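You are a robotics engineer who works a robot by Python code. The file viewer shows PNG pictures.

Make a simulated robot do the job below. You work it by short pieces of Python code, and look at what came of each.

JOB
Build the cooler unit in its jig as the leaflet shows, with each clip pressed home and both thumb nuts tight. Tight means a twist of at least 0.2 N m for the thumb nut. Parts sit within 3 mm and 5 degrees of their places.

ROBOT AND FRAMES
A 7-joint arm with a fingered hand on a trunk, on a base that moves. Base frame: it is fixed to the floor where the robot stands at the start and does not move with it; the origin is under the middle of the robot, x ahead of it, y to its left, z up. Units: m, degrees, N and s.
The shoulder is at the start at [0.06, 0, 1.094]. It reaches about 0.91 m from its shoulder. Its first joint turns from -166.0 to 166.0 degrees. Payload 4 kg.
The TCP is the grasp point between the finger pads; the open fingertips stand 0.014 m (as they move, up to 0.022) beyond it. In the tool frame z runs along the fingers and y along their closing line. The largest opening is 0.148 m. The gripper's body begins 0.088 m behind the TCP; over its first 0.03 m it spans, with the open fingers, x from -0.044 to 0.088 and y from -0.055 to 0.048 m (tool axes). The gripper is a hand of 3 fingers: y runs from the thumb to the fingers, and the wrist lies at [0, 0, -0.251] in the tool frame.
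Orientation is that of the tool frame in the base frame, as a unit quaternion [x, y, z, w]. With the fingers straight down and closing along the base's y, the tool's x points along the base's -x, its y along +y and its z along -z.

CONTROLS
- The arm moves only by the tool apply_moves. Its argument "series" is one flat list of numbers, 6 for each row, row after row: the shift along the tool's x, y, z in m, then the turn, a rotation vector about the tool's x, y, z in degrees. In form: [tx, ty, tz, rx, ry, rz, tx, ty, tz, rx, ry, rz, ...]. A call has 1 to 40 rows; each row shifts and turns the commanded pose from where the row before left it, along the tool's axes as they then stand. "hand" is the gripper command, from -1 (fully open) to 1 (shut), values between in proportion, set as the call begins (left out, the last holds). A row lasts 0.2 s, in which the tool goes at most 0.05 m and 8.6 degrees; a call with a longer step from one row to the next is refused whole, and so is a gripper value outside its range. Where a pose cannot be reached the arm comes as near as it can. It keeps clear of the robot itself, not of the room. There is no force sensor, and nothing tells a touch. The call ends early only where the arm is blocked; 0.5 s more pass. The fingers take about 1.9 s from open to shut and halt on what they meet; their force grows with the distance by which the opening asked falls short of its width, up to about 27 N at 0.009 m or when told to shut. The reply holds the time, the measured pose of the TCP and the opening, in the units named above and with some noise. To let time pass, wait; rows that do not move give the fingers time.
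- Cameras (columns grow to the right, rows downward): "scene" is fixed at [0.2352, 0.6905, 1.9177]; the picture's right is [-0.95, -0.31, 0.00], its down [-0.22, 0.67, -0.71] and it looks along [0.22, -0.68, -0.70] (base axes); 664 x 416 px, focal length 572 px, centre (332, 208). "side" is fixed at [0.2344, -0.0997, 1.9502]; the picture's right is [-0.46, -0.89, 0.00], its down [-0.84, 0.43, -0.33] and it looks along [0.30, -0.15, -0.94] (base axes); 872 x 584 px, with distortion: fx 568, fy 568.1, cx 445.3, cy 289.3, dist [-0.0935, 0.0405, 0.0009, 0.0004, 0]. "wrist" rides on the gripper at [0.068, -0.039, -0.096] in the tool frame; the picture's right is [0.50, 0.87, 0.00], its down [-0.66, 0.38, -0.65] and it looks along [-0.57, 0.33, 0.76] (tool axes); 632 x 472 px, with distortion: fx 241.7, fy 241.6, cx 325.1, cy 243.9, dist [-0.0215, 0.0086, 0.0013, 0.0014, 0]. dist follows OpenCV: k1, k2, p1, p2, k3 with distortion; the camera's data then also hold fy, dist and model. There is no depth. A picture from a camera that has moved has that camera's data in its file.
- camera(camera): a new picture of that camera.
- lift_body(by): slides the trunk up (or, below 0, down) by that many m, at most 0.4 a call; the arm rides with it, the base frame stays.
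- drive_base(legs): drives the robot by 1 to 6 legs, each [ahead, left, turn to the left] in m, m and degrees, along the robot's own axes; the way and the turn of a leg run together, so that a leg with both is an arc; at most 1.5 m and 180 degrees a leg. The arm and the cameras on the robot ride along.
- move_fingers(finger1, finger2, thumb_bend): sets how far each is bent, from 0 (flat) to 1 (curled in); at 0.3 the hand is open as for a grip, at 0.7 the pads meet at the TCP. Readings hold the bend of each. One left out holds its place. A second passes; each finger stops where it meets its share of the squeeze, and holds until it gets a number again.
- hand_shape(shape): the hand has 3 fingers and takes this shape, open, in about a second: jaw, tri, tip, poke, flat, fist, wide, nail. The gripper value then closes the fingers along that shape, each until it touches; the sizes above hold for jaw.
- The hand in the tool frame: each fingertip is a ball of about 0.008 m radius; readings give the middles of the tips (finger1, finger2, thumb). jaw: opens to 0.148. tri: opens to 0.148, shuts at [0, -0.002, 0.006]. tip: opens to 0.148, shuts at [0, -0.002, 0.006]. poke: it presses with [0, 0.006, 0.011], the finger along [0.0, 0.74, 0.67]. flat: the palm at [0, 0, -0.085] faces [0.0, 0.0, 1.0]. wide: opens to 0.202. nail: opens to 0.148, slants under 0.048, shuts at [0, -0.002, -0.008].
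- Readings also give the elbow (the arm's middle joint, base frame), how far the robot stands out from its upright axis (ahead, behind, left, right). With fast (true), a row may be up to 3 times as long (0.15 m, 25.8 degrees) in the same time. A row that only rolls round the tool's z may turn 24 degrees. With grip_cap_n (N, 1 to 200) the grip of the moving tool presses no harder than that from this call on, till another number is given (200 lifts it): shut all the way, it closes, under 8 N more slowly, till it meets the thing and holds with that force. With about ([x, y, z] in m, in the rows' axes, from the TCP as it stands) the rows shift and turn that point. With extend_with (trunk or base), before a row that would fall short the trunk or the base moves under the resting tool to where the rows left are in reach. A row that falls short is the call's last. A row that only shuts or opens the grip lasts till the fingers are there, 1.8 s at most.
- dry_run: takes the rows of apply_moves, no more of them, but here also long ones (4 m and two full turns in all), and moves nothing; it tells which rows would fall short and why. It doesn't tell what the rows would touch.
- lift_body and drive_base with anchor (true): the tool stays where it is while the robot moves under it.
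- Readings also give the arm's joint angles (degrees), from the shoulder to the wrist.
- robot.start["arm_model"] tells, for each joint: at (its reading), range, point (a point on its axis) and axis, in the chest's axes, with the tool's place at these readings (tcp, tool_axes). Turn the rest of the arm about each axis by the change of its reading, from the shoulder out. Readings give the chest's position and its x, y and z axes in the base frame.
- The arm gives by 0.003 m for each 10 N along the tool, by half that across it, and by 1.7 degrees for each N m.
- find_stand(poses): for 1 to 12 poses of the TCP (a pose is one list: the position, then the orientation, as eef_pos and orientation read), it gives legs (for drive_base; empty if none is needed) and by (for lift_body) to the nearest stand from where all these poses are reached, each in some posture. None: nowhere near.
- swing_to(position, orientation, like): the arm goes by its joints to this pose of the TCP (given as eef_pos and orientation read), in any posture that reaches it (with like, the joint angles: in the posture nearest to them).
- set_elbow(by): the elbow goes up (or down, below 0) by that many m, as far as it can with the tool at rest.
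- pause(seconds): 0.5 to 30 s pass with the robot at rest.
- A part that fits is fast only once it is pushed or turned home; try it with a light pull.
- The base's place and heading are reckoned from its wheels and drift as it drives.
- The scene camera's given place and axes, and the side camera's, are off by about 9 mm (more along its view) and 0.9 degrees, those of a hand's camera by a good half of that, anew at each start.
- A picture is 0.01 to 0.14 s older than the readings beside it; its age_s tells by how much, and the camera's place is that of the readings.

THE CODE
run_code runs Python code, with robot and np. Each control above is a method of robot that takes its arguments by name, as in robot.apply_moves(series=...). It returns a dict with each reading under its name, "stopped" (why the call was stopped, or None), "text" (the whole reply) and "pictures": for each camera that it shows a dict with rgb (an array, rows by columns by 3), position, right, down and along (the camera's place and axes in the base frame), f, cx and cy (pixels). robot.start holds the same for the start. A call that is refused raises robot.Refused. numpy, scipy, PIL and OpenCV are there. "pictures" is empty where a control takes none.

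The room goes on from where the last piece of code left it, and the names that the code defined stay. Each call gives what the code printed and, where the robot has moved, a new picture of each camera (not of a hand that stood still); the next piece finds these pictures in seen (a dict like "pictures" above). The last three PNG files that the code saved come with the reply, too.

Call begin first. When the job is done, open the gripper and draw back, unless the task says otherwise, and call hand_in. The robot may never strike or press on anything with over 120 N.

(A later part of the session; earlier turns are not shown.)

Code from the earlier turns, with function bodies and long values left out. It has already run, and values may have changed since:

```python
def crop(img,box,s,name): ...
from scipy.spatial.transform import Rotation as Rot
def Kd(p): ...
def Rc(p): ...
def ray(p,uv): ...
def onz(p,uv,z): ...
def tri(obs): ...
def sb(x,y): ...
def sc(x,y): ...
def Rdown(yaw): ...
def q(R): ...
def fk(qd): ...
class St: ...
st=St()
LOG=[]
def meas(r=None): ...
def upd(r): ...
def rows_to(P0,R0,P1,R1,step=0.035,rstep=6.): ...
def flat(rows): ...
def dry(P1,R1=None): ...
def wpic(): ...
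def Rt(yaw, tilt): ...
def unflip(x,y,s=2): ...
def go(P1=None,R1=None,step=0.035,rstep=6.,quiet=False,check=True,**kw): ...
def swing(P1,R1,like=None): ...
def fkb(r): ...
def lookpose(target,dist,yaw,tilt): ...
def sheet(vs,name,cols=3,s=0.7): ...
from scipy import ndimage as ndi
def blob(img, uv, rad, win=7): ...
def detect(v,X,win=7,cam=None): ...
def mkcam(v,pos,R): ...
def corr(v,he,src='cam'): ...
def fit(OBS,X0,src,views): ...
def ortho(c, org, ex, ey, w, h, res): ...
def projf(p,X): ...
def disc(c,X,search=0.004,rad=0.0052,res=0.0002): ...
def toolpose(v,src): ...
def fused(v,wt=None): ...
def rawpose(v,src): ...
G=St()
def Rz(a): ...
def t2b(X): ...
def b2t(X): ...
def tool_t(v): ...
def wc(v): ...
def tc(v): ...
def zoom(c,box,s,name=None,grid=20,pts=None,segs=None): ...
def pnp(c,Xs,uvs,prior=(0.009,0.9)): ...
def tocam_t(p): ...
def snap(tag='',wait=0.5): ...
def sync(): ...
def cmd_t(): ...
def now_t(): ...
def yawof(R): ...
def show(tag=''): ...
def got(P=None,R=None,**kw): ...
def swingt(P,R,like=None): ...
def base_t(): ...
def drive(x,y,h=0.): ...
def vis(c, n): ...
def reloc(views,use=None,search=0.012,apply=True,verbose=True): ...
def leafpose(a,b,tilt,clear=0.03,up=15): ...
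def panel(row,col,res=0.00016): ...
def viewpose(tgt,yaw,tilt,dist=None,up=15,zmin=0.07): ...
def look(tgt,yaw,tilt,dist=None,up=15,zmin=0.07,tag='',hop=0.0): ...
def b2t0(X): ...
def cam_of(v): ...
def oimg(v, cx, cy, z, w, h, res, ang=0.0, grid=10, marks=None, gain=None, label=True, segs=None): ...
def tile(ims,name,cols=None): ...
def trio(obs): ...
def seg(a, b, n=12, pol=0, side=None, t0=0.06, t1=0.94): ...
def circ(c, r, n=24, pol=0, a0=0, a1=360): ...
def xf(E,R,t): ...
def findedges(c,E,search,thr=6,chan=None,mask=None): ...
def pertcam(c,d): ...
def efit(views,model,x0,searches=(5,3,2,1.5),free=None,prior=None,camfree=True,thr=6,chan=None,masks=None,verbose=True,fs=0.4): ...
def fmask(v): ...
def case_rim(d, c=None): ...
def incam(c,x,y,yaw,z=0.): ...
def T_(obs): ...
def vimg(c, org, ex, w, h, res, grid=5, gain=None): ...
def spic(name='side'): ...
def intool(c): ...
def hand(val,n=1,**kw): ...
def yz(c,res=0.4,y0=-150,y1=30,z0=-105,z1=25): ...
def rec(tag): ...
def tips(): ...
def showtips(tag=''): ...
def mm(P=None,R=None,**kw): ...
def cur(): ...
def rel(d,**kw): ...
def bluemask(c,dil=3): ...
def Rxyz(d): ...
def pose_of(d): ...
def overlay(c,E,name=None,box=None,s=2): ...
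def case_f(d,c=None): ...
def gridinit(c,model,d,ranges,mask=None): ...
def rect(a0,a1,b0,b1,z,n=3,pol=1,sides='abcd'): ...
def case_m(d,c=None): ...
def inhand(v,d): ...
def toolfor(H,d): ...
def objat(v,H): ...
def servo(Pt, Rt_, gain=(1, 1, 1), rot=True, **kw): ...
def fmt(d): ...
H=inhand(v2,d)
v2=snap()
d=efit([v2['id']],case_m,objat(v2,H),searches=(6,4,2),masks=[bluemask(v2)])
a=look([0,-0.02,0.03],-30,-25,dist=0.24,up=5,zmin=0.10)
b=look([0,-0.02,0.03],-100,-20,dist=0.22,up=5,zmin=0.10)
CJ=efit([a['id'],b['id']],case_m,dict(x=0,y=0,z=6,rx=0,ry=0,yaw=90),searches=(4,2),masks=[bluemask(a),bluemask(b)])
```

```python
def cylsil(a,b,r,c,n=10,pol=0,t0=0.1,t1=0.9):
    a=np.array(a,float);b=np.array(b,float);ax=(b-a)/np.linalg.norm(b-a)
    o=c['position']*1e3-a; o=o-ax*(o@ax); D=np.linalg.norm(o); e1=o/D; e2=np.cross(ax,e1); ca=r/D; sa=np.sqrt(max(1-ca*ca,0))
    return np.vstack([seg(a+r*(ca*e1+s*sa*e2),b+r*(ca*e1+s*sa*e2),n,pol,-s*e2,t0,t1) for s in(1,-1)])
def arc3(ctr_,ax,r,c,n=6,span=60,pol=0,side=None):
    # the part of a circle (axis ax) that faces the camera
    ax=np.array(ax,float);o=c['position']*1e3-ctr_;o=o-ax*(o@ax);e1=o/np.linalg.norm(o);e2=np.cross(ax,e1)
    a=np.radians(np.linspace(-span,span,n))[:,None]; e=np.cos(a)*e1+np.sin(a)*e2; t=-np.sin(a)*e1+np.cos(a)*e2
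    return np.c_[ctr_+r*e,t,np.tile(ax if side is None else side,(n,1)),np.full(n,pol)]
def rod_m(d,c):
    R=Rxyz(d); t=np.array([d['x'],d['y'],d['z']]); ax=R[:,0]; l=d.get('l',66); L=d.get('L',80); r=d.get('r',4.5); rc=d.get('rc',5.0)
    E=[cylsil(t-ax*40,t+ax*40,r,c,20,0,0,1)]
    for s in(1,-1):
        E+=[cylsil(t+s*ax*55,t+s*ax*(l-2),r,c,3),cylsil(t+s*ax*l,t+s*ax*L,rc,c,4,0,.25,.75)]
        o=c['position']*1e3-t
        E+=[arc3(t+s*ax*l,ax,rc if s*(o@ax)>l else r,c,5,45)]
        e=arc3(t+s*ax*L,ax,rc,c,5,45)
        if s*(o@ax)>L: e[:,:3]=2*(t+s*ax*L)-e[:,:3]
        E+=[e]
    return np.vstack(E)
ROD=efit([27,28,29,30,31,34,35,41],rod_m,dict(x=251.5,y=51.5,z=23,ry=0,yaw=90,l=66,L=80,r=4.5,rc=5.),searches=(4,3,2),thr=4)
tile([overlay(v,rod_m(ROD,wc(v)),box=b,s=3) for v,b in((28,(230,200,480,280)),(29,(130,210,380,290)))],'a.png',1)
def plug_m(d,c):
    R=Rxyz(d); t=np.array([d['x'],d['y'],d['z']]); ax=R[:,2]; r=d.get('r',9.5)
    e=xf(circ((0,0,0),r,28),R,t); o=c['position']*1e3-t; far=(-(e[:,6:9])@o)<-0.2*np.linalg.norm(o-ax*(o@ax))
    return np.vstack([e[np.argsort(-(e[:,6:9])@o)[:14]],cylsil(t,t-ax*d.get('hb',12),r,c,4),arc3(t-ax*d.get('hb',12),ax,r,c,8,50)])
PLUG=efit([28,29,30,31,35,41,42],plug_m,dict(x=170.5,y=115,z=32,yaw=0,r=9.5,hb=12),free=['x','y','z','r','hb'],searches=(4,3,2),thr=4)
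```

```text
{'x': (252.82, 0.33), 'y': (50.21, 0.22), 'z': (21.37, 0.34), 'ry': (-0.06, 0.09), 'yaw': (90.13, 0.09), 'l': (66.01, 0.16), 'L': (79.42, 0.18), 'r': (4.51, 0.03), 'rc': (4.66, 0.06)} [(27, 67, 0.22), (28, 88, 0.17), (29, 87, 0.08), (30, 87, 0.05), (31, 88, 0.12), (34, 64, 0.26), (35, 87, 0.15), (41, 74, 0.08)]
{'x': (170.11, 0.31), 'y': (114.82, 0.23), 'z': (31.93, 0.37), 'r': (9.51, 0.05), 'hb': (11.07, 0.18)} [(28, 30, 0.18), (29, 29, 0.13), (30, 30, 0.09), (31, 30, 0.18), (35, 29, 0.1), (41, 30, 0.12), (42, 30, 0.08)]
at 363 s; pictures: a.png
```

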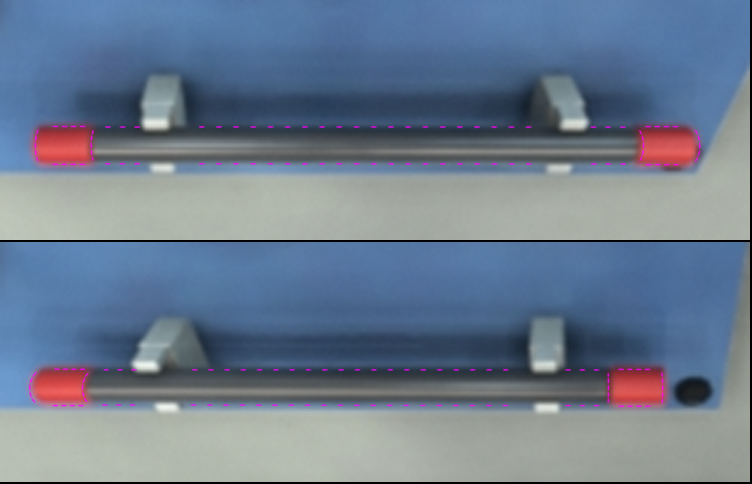

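```python
mm([20,-200,250],Rt(-45,0))
drive(-0.395,0.04,0)
TS=['tNR','tNL','tFR','tFL']
a=look([0.19,0.0,0.0],-30,-15,dist=0.24,up=10,zmin=0.10); b=look([0.19,0.03,0.0],-100,-10,dist=0.23,up=10,zmin=0.10)
c=look([0.03,0.0,0.03],-90,-15,dist=0.23,up=10,zmin=0.10)
reloc([a,b,c],use=TS[:3]); print(base_t())
CJ=efit([c['id']],case_m,dict(CJ),searches=(4,2),masks=[bluemask(c)])
r2=efit([a['id'],b['id']],rod_m,dict(ROD),free=['x','y','z','yaw'],searches=(4,2),thr=4)
```

```text
t 365.9 pos [  20.7 -198.6  251.5] err [0.7 1.4 1.5] rot [0.01 0.1  0.13] w 0.2018 q [-23.9, 8.8, -9.8, 114.9, 1.8, 56.5, -32.0] chest 1.1433
drive [[0.006598078811609789, 0.33304961087292373, 0.0]] -> [-0.3959  0.0289 -0.7492] None
 t 368.6 pos [ 29.8 122.1 250.9] err [0. 0. 0.] rot [0. 0. 0.] w 0.2018 q [-23.9, 8.8, -9.8, 114.9, 1.8, 56.6, -31.8] chest 1.1428
view 84  tcp [ 0.178 -0.     0.127] q [-2.5, 51.0, -8.2, 70.8, 5.3, 73.6, -66.4] chest 1.1428
view 85  tcp [0.183 0.049 0.116] q [-10.4, 45.4, -18.2, 85.6, 26.5, 57.6, -9.5] chest 1.1435
view 86  tcp [0.026 0.006 0.14 ] q [-4.9, 25.6, -18.2, 117.4, 24.2, 51.2, -30.4] chest 1.1419
reloc [-0.46  0.52 -0.87] -0.134 [(84, 'tNR', 98, [-0.0, -0.9]), (84, 'tNL', 94, [0.0, -0.6]), (84, 'tFR', 83, [0.0, -0.7]), (85, 'tNR', 84, [0.5, 0.3]), (85, 'tNL', 109, [0.7, -0.3]), (85, 'tFR', 83, [0.6, 0.2]), (86, 'tNR', 76, [0.1, 0.2]), (86, 'tNL', 83, [-0.1, 1.1]), (86, 'tFR', 73, [-0.1, 0.1])]
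(np.float64(-0.39541842196108606), np.float64(0.02724424966908254), np.float64(-0.6154375739193263))
{'x': (-1.6, 0.08), 'y': (1.47, 0.08), 'z': (8.02, 0.11), 'rx': (0.09, 0.2), 'ry': (0.18, 0.1), 'yaw': (90.04, 0.04)} [(86, 248, 0.15)]
{'x': (252.24, 0.45), 'y': (49.97, 0.44), 'z': (21.48, 0.53), 'yaw': (90.03, 0.11)} [(84, 81, 0.17), (85, 83, 0.11)]
at 376 s; pictures: scene, wrist, side
```

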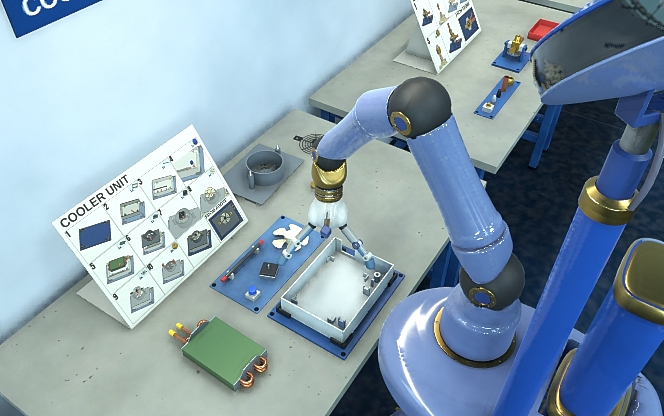

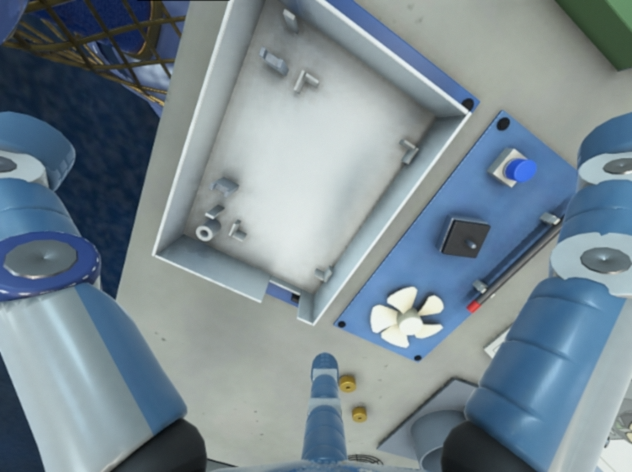

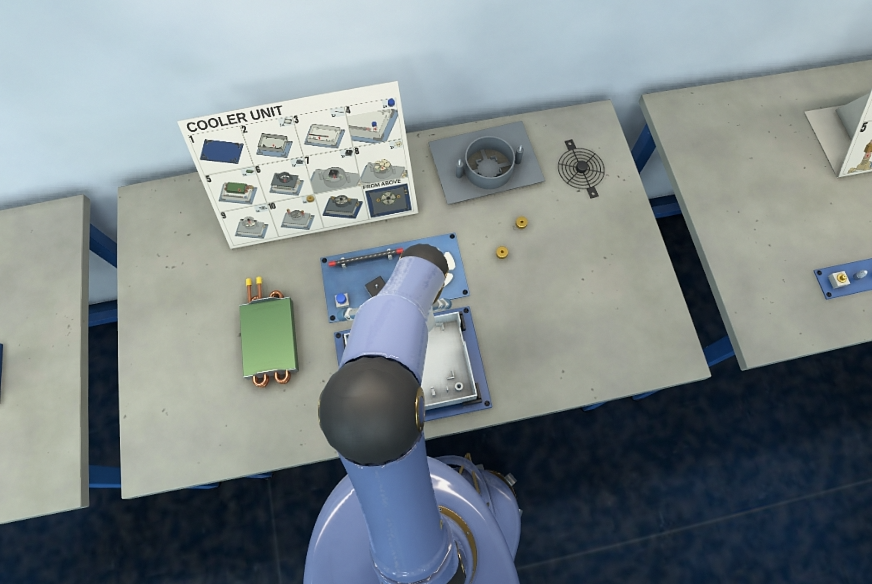

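```python
G.t[2]=0.82
for vv in (a,b,c): vv['G']=(G.yaw,G.t.copy())
last=None
for L_ in LOG:
    k=(L_['chest position'][2],tuple(L_['trunk travel left (down, up)']),tuple(L_['robot x, y, heading']))
    if last is None or abs(k[0]-last[0])>0.00025 or k[1:]!=last[1:]:
        x,y,h=L_['robot x, y, heading']
        print(L_['t'],k[0],k[1],k[2],np.round((np.array(L_['chest position'][:2])-[x,y])*1e3,1),round(np.degrees(np.arctan2(L_['chest axes'][0][1],L_['chest axes'][0][0])),2))
    last=k
```

```text
2.3 1.0943 (-0.529, 0.061) (-0.0005, -0.0017, -0.0) [0.6 2.8] 0.0
4.5 1.0952 (-0.529, 0.061) (-0.0005, -0.0017, -0.0) [0.8 1.7] 0.0
6.0 1.0904 (-0.529, 0.061) (-0.0005, -0.0017, -0.0) [0.5 2.7] 0.0
7.9 1.0953 (-0.529, 0.061) (-0.0005, -0.0017, -0.0) [0.5 1.4] 0.0
10.4 1.1423 (-0.579, 0.011) (-0.0005, -0.0017, -0.0) [-1.   2.3] 0.0
13.0 1.1438 (-0.579, 0.011) (-0.0005, -0.0017, -0.0) [-0.5  1.2] 0.0
50.6 1.1446 (-0.579, 0.011) (0.1055, 0.049, -14.9) [ 1.7 -1.5] -15.2
51.8 1.144 (-0.579, 0.011) (0.1051, 0.0488, -14.9) [-0.1 -0.8] -15.2
52.3 1.144 (-0.579, 0.011) (0.1051, 0.0489, -14.9) [-0.1 -0.9] -15.2
59.2 1.144 (-0.579, 0.011) (0.1051, 0.0488, -14.9) [ 0.  -0.8] -15.2
60.2 1.144 (-0.579, 0.011) (0.1051, 0.0489, -14.9) [ 0.1 -0.7] -15.19
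63.8 1.144 (-0.579, 0.011) (0.1051, 0.0488, -14.9) [-0.1 -0.9] -15.2
64.9 1.1441 (-0.579, 0.011) (0.1051, 0.0489, -14.9) [ 0.  -0.9] -15.2
66.9 1.144 (-0.579, 0.011) (0.1051, 0.0488, -14.9) [ 0.  -0.8] -15.2
68.4 1.144 (-0.579, 0.011) (0.1051, 0.0489, -14.9) [ 0.  -0.8] -15.2
69.4 1.144 (-0.579, 0.011) (0.1051, 0.0488, -14.9) [-0.2 -1. ] -15.2
69.9 1.144 (-0.579, 0.011) (0.1051, 0.0489, -14.9) [ 0.  -0.8] -15.2
75.4 1.1437 (-0.579, 0.011) (0.1051, 0.0489, -14.9) [ 0.  -0.7] -15.19
77.2 1.1437 (-0.579, 0.011) (0.1051, 0.0488, -14.9) [ 0.  -0.8] -15.2
78.9 1.1437 (-0.579, 0.011) (0.1051, 0.0489, -14.9) [-0.1 -1. ] -15.2
81.4 1.1437 (-0.579, 0.011) (0.1051, 0.0488, -14.9) [-0.1 -0.9] -15.2
85.4 1.1437 (-0.579, 0.011) (0.1051, 0.0489, -14.9) [ 0.1 -0.9] -15.2
87.1 1.1437 (-0.579, 0.011) (0.1051, 0.0488, -14.9) [ 0.  -0.8] -15.2
87.7 1.1437 (-0.579, 0.011) (0.1051, 0.0489, -14.9) [-0.4 -0.8] -15.2
89.0 1.144 (-0.579, 0.011) (0.1051, 0.0488, -14.9) [ 0.  -0.7] -15.19
89.5 1.144 (-0.579, 0.011) (0.1051, 0.0489, -14.9) [-0.1 -0.9] -15.2
91.1 1.144 (-0.579, 0.011) (0.1051, 0.0488, -14.9) [-0.1 -0.9] -15.2
92.0 1.144 (-0.579, 0.011) (0.1051, 0.0489, -14.9) [ 0.1 -1. ] -15.2
96.3 1.1441 (-0.579, 0.011) (0.1051, 0.0488, -14.9) [ 0.1 -1. ] -15.2
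96.8 1.144 (-0.579, 0.011) (0.1051, 0.0489, -14.9) [-0.1 -1. ] -15.2
97.9 1.144 (-0.579, 0.011) (0.1051, 0.0488, -14.9) [-0.2 -1. ] -15.21
104.5 1.1444 (-0.579, 0.011) (0.1051, 0.0488, -14.9) [-0.1 -0.8] -15.2
105.7 1.1444 (-0.579, 0.011) (0.1051, 0.0489, -14.9) [-0.5 -1.1] -15.2
108.2 1.1441 (-0.579, 0.011) (0.1051, 0.0488, -14.9) [ 0. -1.] -15.2
109.6 1.1441 (-0.579, 0.011) (0.1051, 0.0489, -14.9) [ 0.  -0.7] -15.2
119.3 1.1447 (-0.579, 0.011) (0.1051, 0.0489, -14.9) [ 0.9 -1.5] -15.2
121.0 1.1446 (-0.579, 0.011) (0.1051, 0.0488, -14.9) [ 1.2 -1.3] -15.2
123.7 1.1434 (-0.579, 0.011) (0.1051, 0.0489, -14.9) [ 1.7 -1.8] -15.2
124.3 1.1435 (-0.579, 0.011) (0.1051, 0.0488, -14.9) [ 1.4 -1.9] -15.2
124.8 1.1434 (-0.579, 0.011) (0.1051, 0.0489, -14.9) [ 1.7 -1.9] -15.2
130.3 1.1439 (-0.579, 0.011) (0.1051, 0.0489, -14.9) [ 0.6 -1.2] -15.2
133.9 1.1439 (-0.579, 0.011) (0.1051, 0.0488, -14.9) [ 0.7 -1. ] -15.2
134.4 1.1439 (-0.579, 0.011) (0.1051, 0.0489, -14.9) [ 0.6 -1.2] -15.2
139.1 1.1439 (-0.579, 0.011) (0.1051, 0.0488, -14.9) [ 0.2 -0.9] -15.2
139.6 1.1439 (-0.579, 0.011) (0.1051, 0.0489, -14.9) [ 0.6 -1.3] -15.2
140.7 1.1439 (-0.579, 0.011) (0.1051, 0.0488, -14.9) [ 0.6 -1.1] -15.2
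143.1 1.1443 (-0.579, 0.011) (0.1051, 0.0488, -14.9) [ 0.7 -1.1] -15.2
144.3 1.1442 (-0.579, 0.011) (0.1051, 0.0489, -14.9) [ 0.6 -1.3] -15.2
148.5 1.1442 (-0.579, 0.011) (0.0032, -0.3111, -15.8) [-2.3 -1. ] -15.93
150.3 1.1443 (-0.579, 0.011) (0.0033, -0.3107, -15.8) [-2.4 -1.7] -15.93
150.8 1.1442 (-0.579, 0.011) (0.0033, -0.3108, -15.8) [-2.2 -1.5] -15.93
156.2 1.1445 (-0.579, 0.011) (0.0033, -0.3108, -15.8) [-2.1 -1.4] -15.93
157.5 1.1445 (-0.579, 0.011) (0.0033, -0.3107, -15.8) [-2.1 -1.8] -15.93
158.0 1.1445 (-0.579, 0.011) (0.0033, -0.3108, -15.8) [-2.2 -1.6] -15.93
164.7 1.1457 (-0.579, 0.011) (0.0033, -0.3108, -15.8) [-1.3 -1.9] -15.93
190.8 1.1429 (-0.579, 0.011) (0.0033, -0.3108, -15.8) [-2.7 -3. ] -15.93
193.6 1.1425 (-0.579, 0.011) (0.0033, -0.3108, -15.8) [-2.8 -2.9] -15.93
274.8 1.1425 (-0.579, 0.011) (0.0033, -0.3107, -15.8) [-2.7 -3. ] -15.93
276.1 1.1424 (-0.579, 0.011) (0.0033, -0.3108, -15.8) [-2.4 -3.1] -15.93
308.0 1.1432 (-0.579, 0.011) (0.0033, -0.3108, -15.8) [-2.4 -2.9] -15.93
317.3 1.1433 (-0.579, 0.011) (0.0033, -0.3107, -15.8) [-2.5 -2.9] -15.93
317.9 1.1432 (-0.579, 0.011) (0.0033, -0.3108, -15.8) [-2.5 -2.9] -15.93
322.4 1.1441 (-0.579, 0.011) (0.0033, -0.3108, -15.8) [-2.6 -2.1] -15.93
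323.7 1.1441 (-0.579, 0.011) (0.0033, -0.3107, -15.8) [-2.5 -2.1] -15.93
324.9 1.1441 (-0.579, 0.011) (0.0033, -0.3108, -15.8) [-2.4 -2.1] -15.93
337.4 1.1437 (-0.579, 0.011) (0.0033, -0.3108, -15.8) [-2.4 -2.2] -15.93
351.0 1.1437 (-0.579, 0.011) (0.0033, -0.3107, -15.8) [-2.5 -2. ] -15.93
351.5 1.1437 (-0.579, 0.011) (0.0033, -0.3108, -15.8) [-2.5 -2. ] -15.93
352.4 1.1437 (-0.579, 0.011) (0.0033, -0.3107, -15.8) [-2.6 -2. ] -15.93
353.3 1.1437 (-0.579, 0.011) (0.0033, -0.3108, -15.8) [-2.6 -1.9] -15.93
356.0 1.1457 (-0.579, 0.011) (0.0033, -0.3108, -15.8) [-3.1 -1.6] -15.93
362.9 1.1433 (-0.579, 0.011) (0.0033, -0.3108, -15.8) [-2.5 -1.5] -15.93
368.6 1.1428 (-0.579, 0.011) (0.0964, -0.0026, -16.6) [1.8 1.3] -16.61
370.6 1.1428 (-0.579, 0.011) (0.0963, -0.0029, -16.6) [2.2 1.4] -16.6
374.0 1.1435 (-0.579, 0.011) (0.0963, -0.0029, -16.6) [0.2 1.5] -16.6
375.9 1.1419 (-0.579, 0.011) (0.0963, -0.0029, -16.6) [1.5 2.9] -16.6
at 376 s; pictures: none, as the robot has not moved
```

```python
CH=St(); CH.on=True
def setchest():
    CH.p=np.array(st.r['chest position']); CH.p[2]=1.1438+(-0.579-st.r['trunk travel left (down, up)'][0]); CH.t=st.r['t']
def fkb(r):
    p,R,_=fk(np.array(r['joint angles'])); A=np.array(r['chest axes']).T
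    c=r.get('chest_fix',r['chest position'])
    return np.array(c)+A@p, A@R
CH.p=np.array([0.0963+0.0014,-0.0029+0.0018,1.1438]); CH.t=368
_upd=upd
def upd(r):
    if 'eef_pos' in r:
        if abs(r['trunk travel left (down, up)'][0]+0.579)>0.0015: print('TRUNK MOVED',r['trunk travel left (down, up)'])
        elif np.linalg.norm(np.array(r['chest position'])-CH.p)<0.006: r['chest_fix']=CH.p.copy()
    return _upd(r)
def drive(x,y,h=0.):
    x0,y0,h0=base_t(); legs=[]
    if abs(h-h0)>1.5: legs.append([0.,0.,float(h-h0)])
    else: h=h0
    d=Rz(h).T@np.array([x-x0,y-y0,0]); legs.append([float(d[0]),float(d[1]),0.])
    r=upd(robot.drive_base(legs=legs)); upd(robot.pause(seconds=1.0)); setchest(); st.r['chest_fix']=CH.p.copy(); sync(); print('drive',legs,'->',np.round(base_t(),4),r['stopped']); show(); return r
for vv in (a,b,c): vv['r']['chest_fix']=CH.p.copy()
st.r['chest_fix']=CH.p.copy()
reloc([a,b,c],use=TS[:3])
```

```text
reloc [ 0.16 -0.03 -0.15] 0.004 [(84, 'tNR', 98, [-0.0, -0.2]), (84, 'tNL', 95, [-0.2, 0.1]), (84, 'tFR', 83, [0.1, -0.2]), (85, 'tNR', 84, [-0.0, 0.6]), (85, 'tNL', 109, [-0.1, -0.3]), (85, 'tFR', 84, [0.2, 0.5]), (86, 'tNR', 76, [0.3, -0.3]), (86, 'tNL', 83, [-0.0, 0.4]), (86, 'tFR', 72, [0.0, -0.4])]
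at 376 s; pictures: none, as the robot has not moved
```

```python
upd(robot.hand_shape(shape='jaw')); hand(0.45); showtips()
Pg=np.array([252.6+4.0,50.2,26.4])
mm(Pg+[0,0,110],Rdown(-90)); mm(Pg+[0,0,25],step=0.02)
v=snap(); r2=efit([v['id']],rod_m,dict(ROD),free=['x','y','yaw'],searches=(5,3,2),thr=4)
servo(Pg,Rdown(-90),step=0.005)
v=snap(); r2=efit([v['id']],rod_m,dict(ROD),free=['x','y','yaw'],searches=(5,3,2),thr=4)
overlay(v['id'],rod_m(r2,wc(v)),'a.png',s=1.5);
```

```text
w 0.0396 r [26.4 27.7 28.4] tips [[22.9, 13.1, 5.4], [-23.9, 14.1, 5.4], [-0.1, -28.4, 6.0]]
 t 381.8 pos [258.1  51.4 136.3] err [ 1.5  1.2 -0.1] rot [-0.16  0.3  -0.19] w 0.0405 q [-13.0, 53.7, -19.5, 64.5, 17.1, 64.7, -6.8] chest 1.1419
 t 383.4 pos [256.5  49.   52.1] err [-0.1 -1.2  0.7] rot [-0.05 -0.06 -0.15] w 0.0405 q [-12.7, 60.8, -18.9, 66.8, 20.0, 55.4, -8.9] chest 1.1449
{'x': (252.03, 0.07), 'y': (50.76, 0.09), 'yaw': (90.01, 0.08)} [(87, 87, 0.23)]
 t 385.5 pos [256.6  50.8  26.1] err [0.2 0.2 1.3] rot [-0.06 -0.14 -0.17] w 0.0405 q [-12.4, 63.5, -18.1, 66.2, 20.3, 53.2, -8.9] chest 1.1449
{'x': (252.24, 0.07), 'y': (50.91, 0.08), 'yaw': (90.02, 0.08)} [(88, 88, 0.33)]
at 386 s; pictures: scene, wrist, side, a.png
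```

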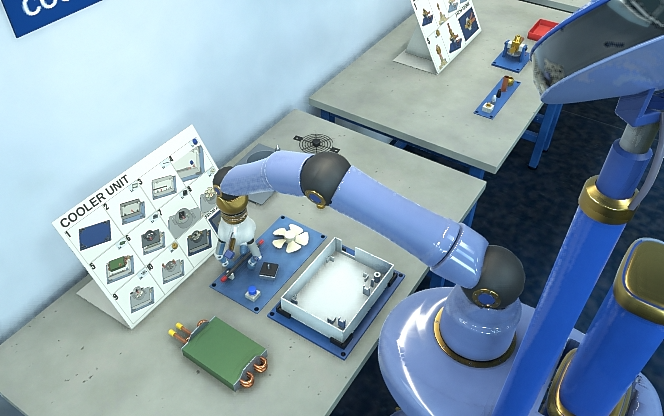

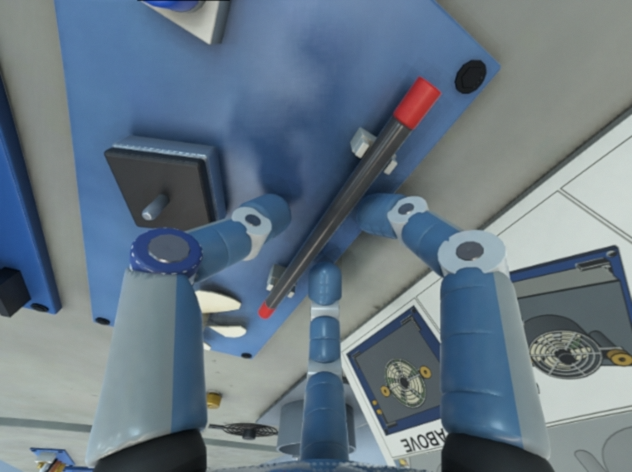

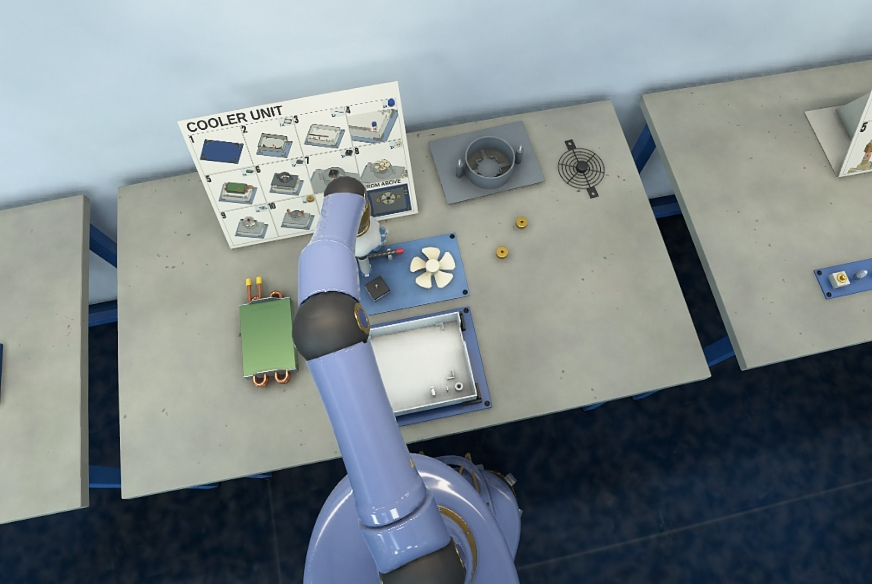

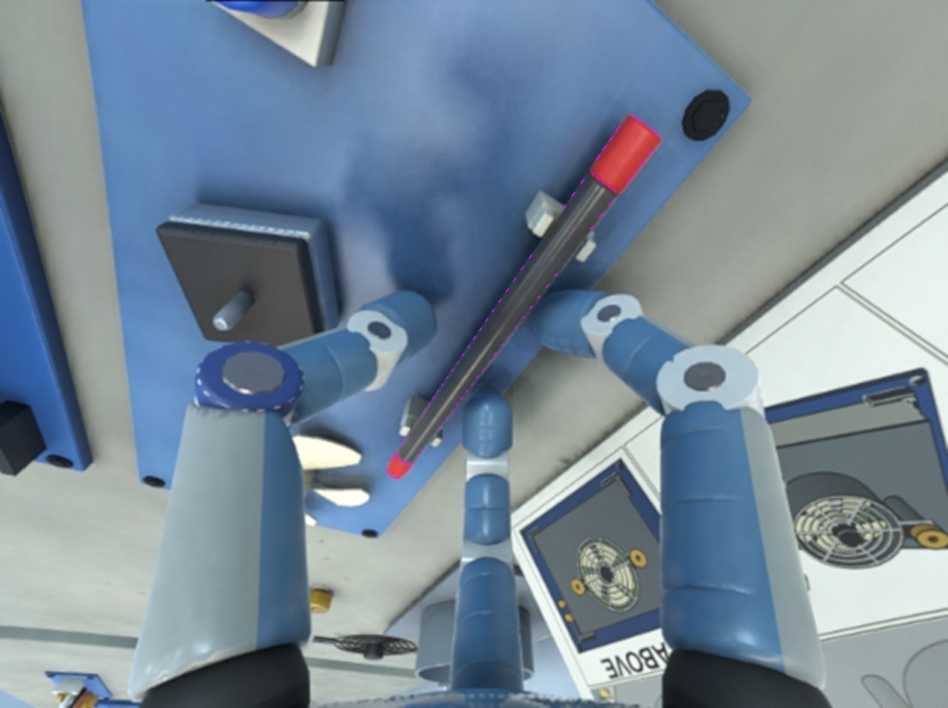

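```python
hand(0.7); showtips()
hand(1.0,grip_cap_n=15); upd(robot.pause(seconds=0.7)); showtips(); show()
v0=snap(); efit([v0['id']],rod_m,dict(r2),free=['x','y','z','ry','yaw'],searches=(5,3,2),thr=4)
rel([0,0,20],step=0.004); v=snap(); showtips()
r3=efit([v['id']],rod_m,dict(r2,z=r2['z']+20),free=['x','y','z','ry','yaw'],searches=(8,5,3,2),thr=4)
overlay(v['id'],rod_m(r3,wc(v)),'a.png',box=(200,50,480,350),s=3);
print(inhand(v,r3))
```

```text
w 0.0234 r [18.9 18.8 18.8] tips [[15.9, 10.2, 6.2], [-16.5, 9.0, 5.1], [0.7, -18.8, 5.5]]
 w 0.0087 r [ 6.9  7.1 14.8] tips [[4.1, 5.6, 4.8], [-5.2, 4.8, 4.9], [0.3, -14.8, 5.1]]
 t 388.9 pos [256.7  50.   24.6] err [ 0.3 -0.6 -0.3] rot [-0.08 -0.17 -0.17] w 0.0087 q [-12.4, 63.6, -18.1, 66.2, 20.3, 53.1, -8.9] chest 1.1449
{'x': (250.56, 0.16), 'y': (49.3, 0.07), 'z': (23.63, 0.41), 'ry': (-0.74, 0.33), 'yaw': (90.29, 0.13)} [(89, 86, 0.29)]
 t 390.7 pos [256.8  50.6  45. ] err [ 0.4 -0.   0.1] rot [-0.07 -0.17 -0.14] w 0.0087 q [-12.6, 61.5, -18.4, 66.6, 19.8, 54.8, -8.7] chest 1.1449
 w 0.0087 r [ 7.   6.1 14.8] tips [[6.1, 3.4, 4.9], [-5.0, 3.5, 4.5], [0.3, -14.8, 5.1]]
{'x': (250.6, 0.17), 'y': (50.31, 0.08), 'z': (44.02, 0.43), 'ry': (0.24, 0.36), 'yaw': (90.35, 0.14)} [(90, 86, 0.23)]
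(array([[ 1.    , -0.0073,  0.0037],
       [-0.0073, -1.    ,  0.001 ],
       [ 0.0036, -0.001 , -1.    ]]), array([-0.5664, -6.1779,  0.9424]))
at 391 s; pictures: scene, wrist, side, a.png
```

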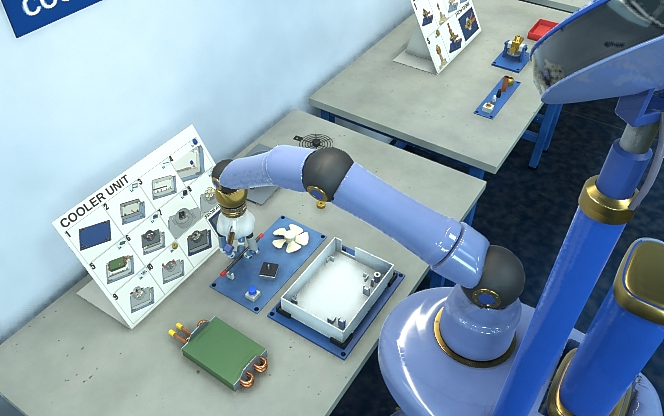

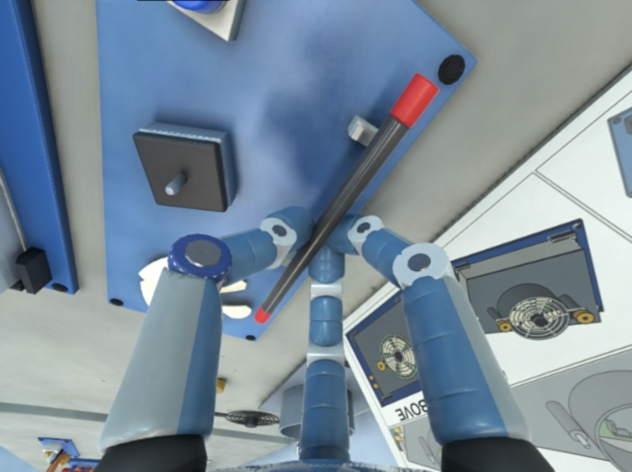

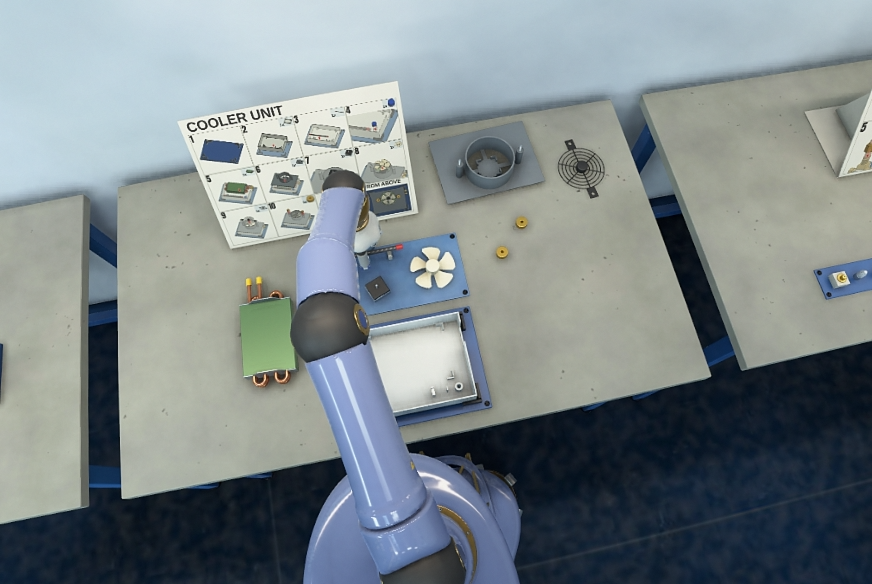

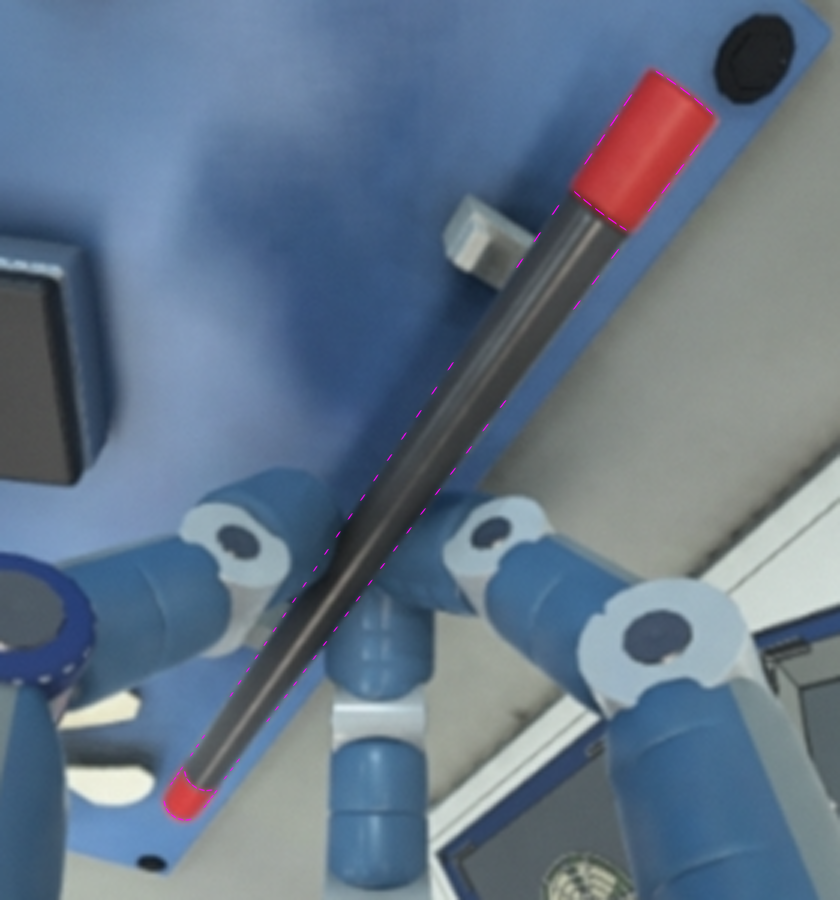

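```python
HR=inhand(v,r3)
def Ry(a): return Rot.from_euler('y',a,degrees=True).as_matrix()
def Rx(a): return Rot.from_euler('x',a,degrees=True).as_matrix()
def rodtool(pos,H,tilt=25,yaw=90.):
    R=Ry(tilt)@Rdown(-90)
    ax=R@H[0][:,0]; want=Rz(yaw)[:,0]; R=Rot.align_vectors([want],[ax])[0].as_matrix()@R
    return np.array(pos)-R@H[1],R
def incase(cd,p): R,t=pose_of(cd); return R@np.array(p,float)+t
def tocase(cd,p): R,t=pose_of(cd); return R.T@(np.array(p,float)-t)
def handmask(c):
    im=c['rgb'].astype(int); m=((im[...,2]-im[...,0]>40)|(im[...,0]-im[...,1]>50))
    return ndi.binary_dilation(ndi.binary_opening(m,iterations=1),iterations=3)
rel([0,0,65],step=0.012)
tg=incase(CJ,[19.8,55.8,29.5]); print(tg)
mm(*rodtool(tg+[0,0,60],HR),step=0.02,rstep=3)
servo(*rodtool(tg+[0,0,30],HR),step=0.006)
def rodcheck(name='a.png'):
    global HR,CJv,rv,v
    v=snap(); CJv=efit([v['id']],case_m,dict(CJ),searches=(5,3,2),masks=[handmask(v)])
    o=objat(v,HR); ax=tool_t(v)[1]@HR[0][:,0]
    o=dict(ROD,x=o['x'],y=o['y'],z=o['z'],yaw=np.degrees(np.arctan2(ax[1],ax[0])),ry=-np.degrees(np.arcsin(ax[2])))
    rv=efit([v['id']],rod_m,o,free=['x','y','z','ry','yaw'],searches=(4,3,2),thr=4,prior=dict(z=0.7,ry=0.4))
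    R,t=pose_of(rv); print('rod in case: mid',np.round(tocase(CJv,t),1),'ends',np.round(tocase(CJv,t-80*R[:,0]),1),np.round(tocase(CJv,t+80*R[:,0]),1),'shift from rigid',np.round(t-[o['x'],o['y'],o['z']],1))
    overlay(v['id'],np.vstack([rod_m(rv,wc(v)),case_m(CJv)]),name,box=(130,0,560,400),s=2.5); showtips()
rodcheck()
```

```text
t 392.7 pos [258.   50.4 110.7] err [ 1.5 -0.2  0.8] rot [-0.1  -0.21 -0.13] w 0.0087 q [-13.0, 55.4, -19.3, 66.1, 18.0, 61.2, -7.7] chest 1.1449
[-57.3687  21.3261  37.5473]
 t 396.4 pos [-50.2  21.4  96.3] err [ 1.2 -0.4  0.5] rot [ 0.06 -0.2   0.14] w 0.009 q [-18.7, 33.2, -22.7, 120.9, 13.3, 54.0, -13.9] chest 1.1435
 t 397.8 pos [-51.6  22.6  65.2] err [ 1.   0.3 -0.2] rot [ 0.07 -0.23 -0.14] w 0.0091 q [-17.3, 37.8, -20.9, 120.8, 15.4, 49.8, -14.9] chest 1.1435
{'x': (-2.03, 0.07), 'y': (1.16, 0.07), 'z': (8.09, 0.14), 'rx': (-0.12, 0.12), 'ry': (0.35, 0.1), 'yaw': (90.19, 0.05)} [(91, 145, 0.37)]
{'x': (-58.28, 0.07), 'y': (22.34, 0.09), 'z': (68.24, 0.33), 'ry': (0.19, 0.26), 'yaw': (89.62, 0.07)} [(91, 87, 0.27)]
rod in case: mid [21.  56.1 60.4] ends [-59.   56.8  60.2] [101.   55.3  60.6] shift from rigid [ 0.1 -0.1  1.2]
 w 0.0091 r [ 6.   5.8 14.8] tips [[5.1, 3.1, 5.7], [-5.2, 2.5, 5.3], [0.3, -14.8, 5.1]]
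at 398 s; pictures: scene, wrist, side, a.png
```

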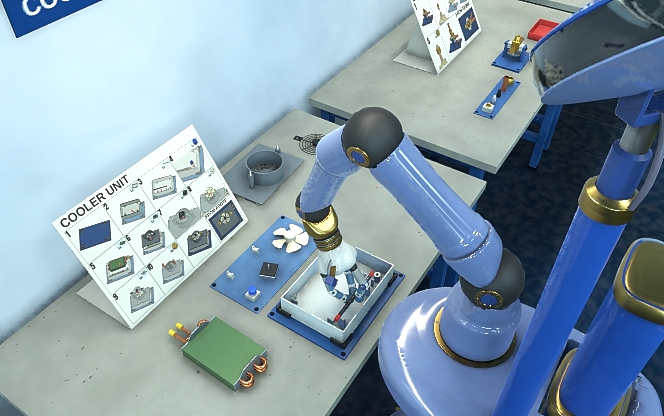

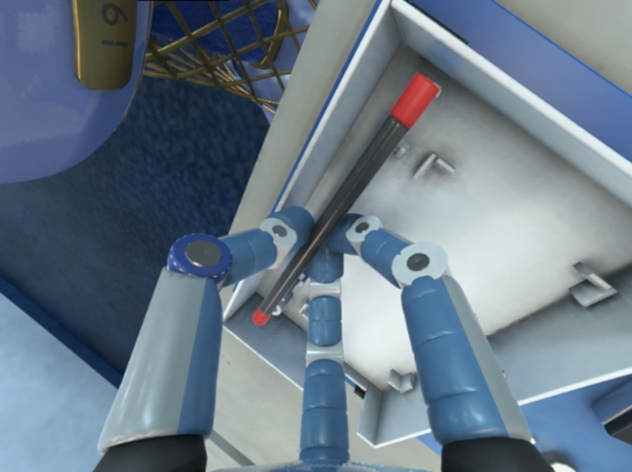

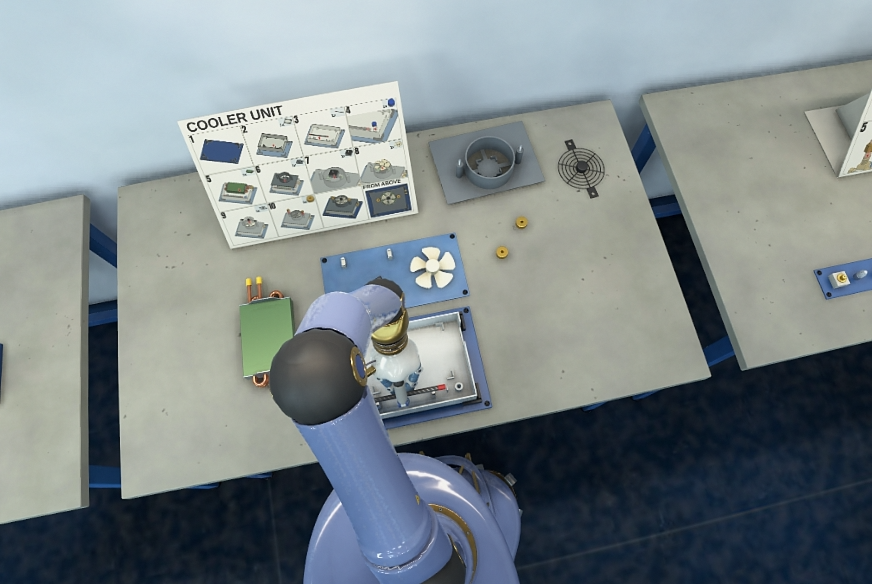

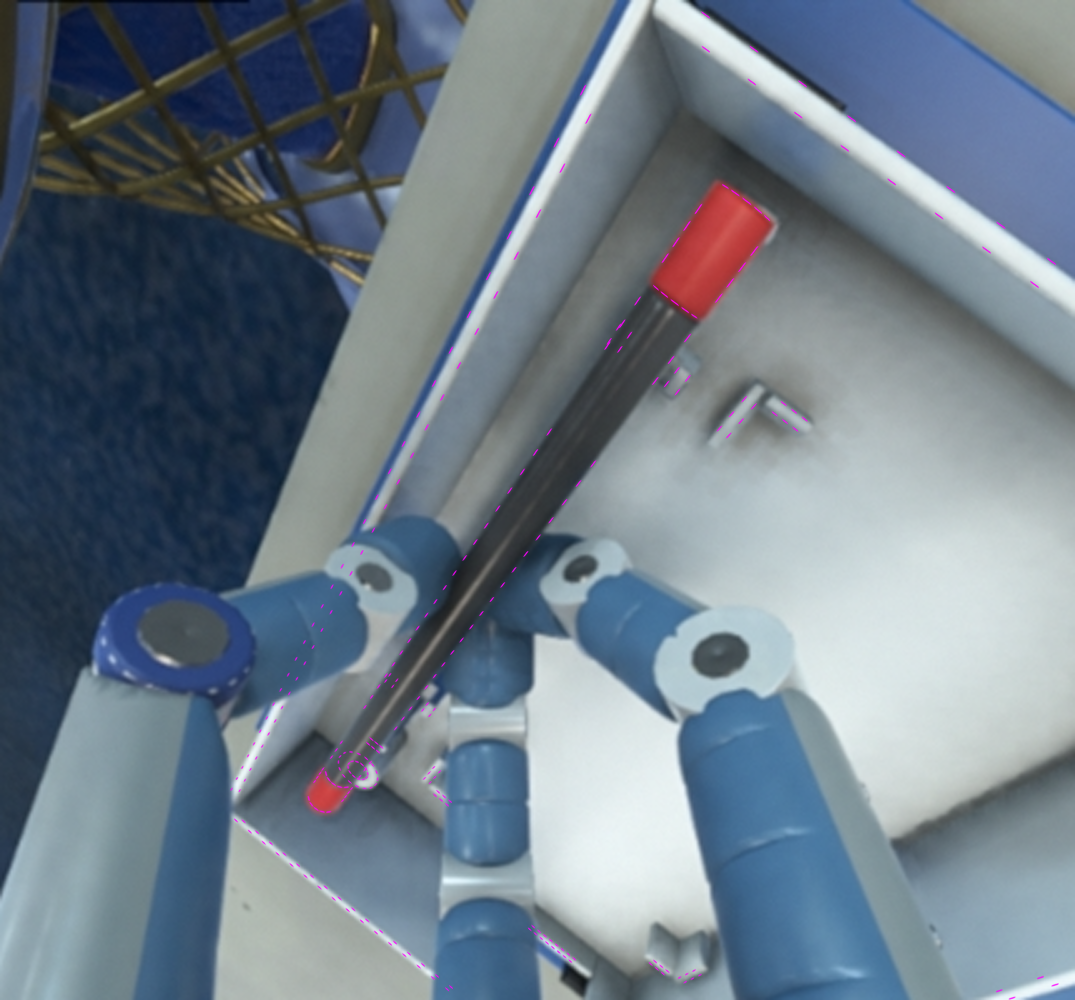

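```python
def rodmove(zc,gain=1.0,step=0.004):
    R,t=pose_of(rv); tgt=incase(CJv,[19.85,55.8,zc]); dy=(CJv['yaw']-rv['yaw'])*gain
    pc,Rcm=cur(); dp=(tgt-t)*[gain,gain,1]
    mm(pc+dp+(Rz(dy)-np.eye(3))@(now_t()[0]*1e3-t),Rz(dy)@Rcm,step=step)
rodmove(44); rodcheck()
rodmove(38.5,0.8); rodcheck()
```

```text
t 399.8 pos [-51.3  21.6  49.6] err [0.9 0.5 0.6] rot [ 0.16 -0.22 -0.25] w 0.0079 q [-16.5, 40.2, -19.9, 120.4, 16.1, 47.8, -15.8] chest 1.1435
{'x': (-1.54, 0.08), 'y': (0.97, 0.06), 'z': (8.24, 0.13), 'rx': (-0.13, 0.18), 'ry': (0.49, 0.1), 'yaw': (90.03, 0.06)} [(92, 103, 0.26)]
{'x': (-57.62, 0.11), 'y': (21.5, 0.13), 'z': (51.25, 0.55), 'ry': (-0.04, 0.37), 'yaw': (91.16, 0.09)} [(92, 47, 0.75)]
rod in case: mid [20.2 56.  43.3] ends [-59.8  54.4  42.6] [100.2  57.5  44.1] shift from rigid [-0.1  0.4  0. ]
 w 0.0 r [6.7 8.1 9.7] tips [[6.2, 2.6, 7.8], [-7.6, 2.9, 6.4], [-0.3, -9.7, 7.7]]
 t 401.2 pos [-51.2  21.4  44.4] err [0.9 0.8 0.3] rot [ 0.07 -0.14 -0.06] w 0.0 q [-16.1, 41.0, -19.7, 120.2, 16.6, 47.4, -15.7] chest 1.1435
{'x': (-2.09, 0.09), 'y': (1.32, 0.07), 'z': (7.34, 0.14), 'rx': (-0.17, 0.18), 'ry': (0.32, 0.1), 'yaw': (90.0, 0.06)} [(93, 89, 0.22)]
{'x': (-56.9, 0.1), 'y': (20.07, 0.1), 'z': (46.56, 0.58), 'ry': (-0.08, 0.37), 'yaw': (89.73, 0.1)} [(93, 54, 0.69)]
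rod in case: mid [18.5 54.7 39.5] ends [-61.5  55.1  38.9] [98.5 54.3 40. ] shift from rigid [ 0.6 -0.8  0.4]
 w 0.0 r [5.7 6.9 8. ] tips [[5.5, 1.6, 7.4], [-6.6, 2.0, 5.9], [0.0, -8.0, 4.9]]
at 402 s; pictures: scene, wrist, side, a.png
```

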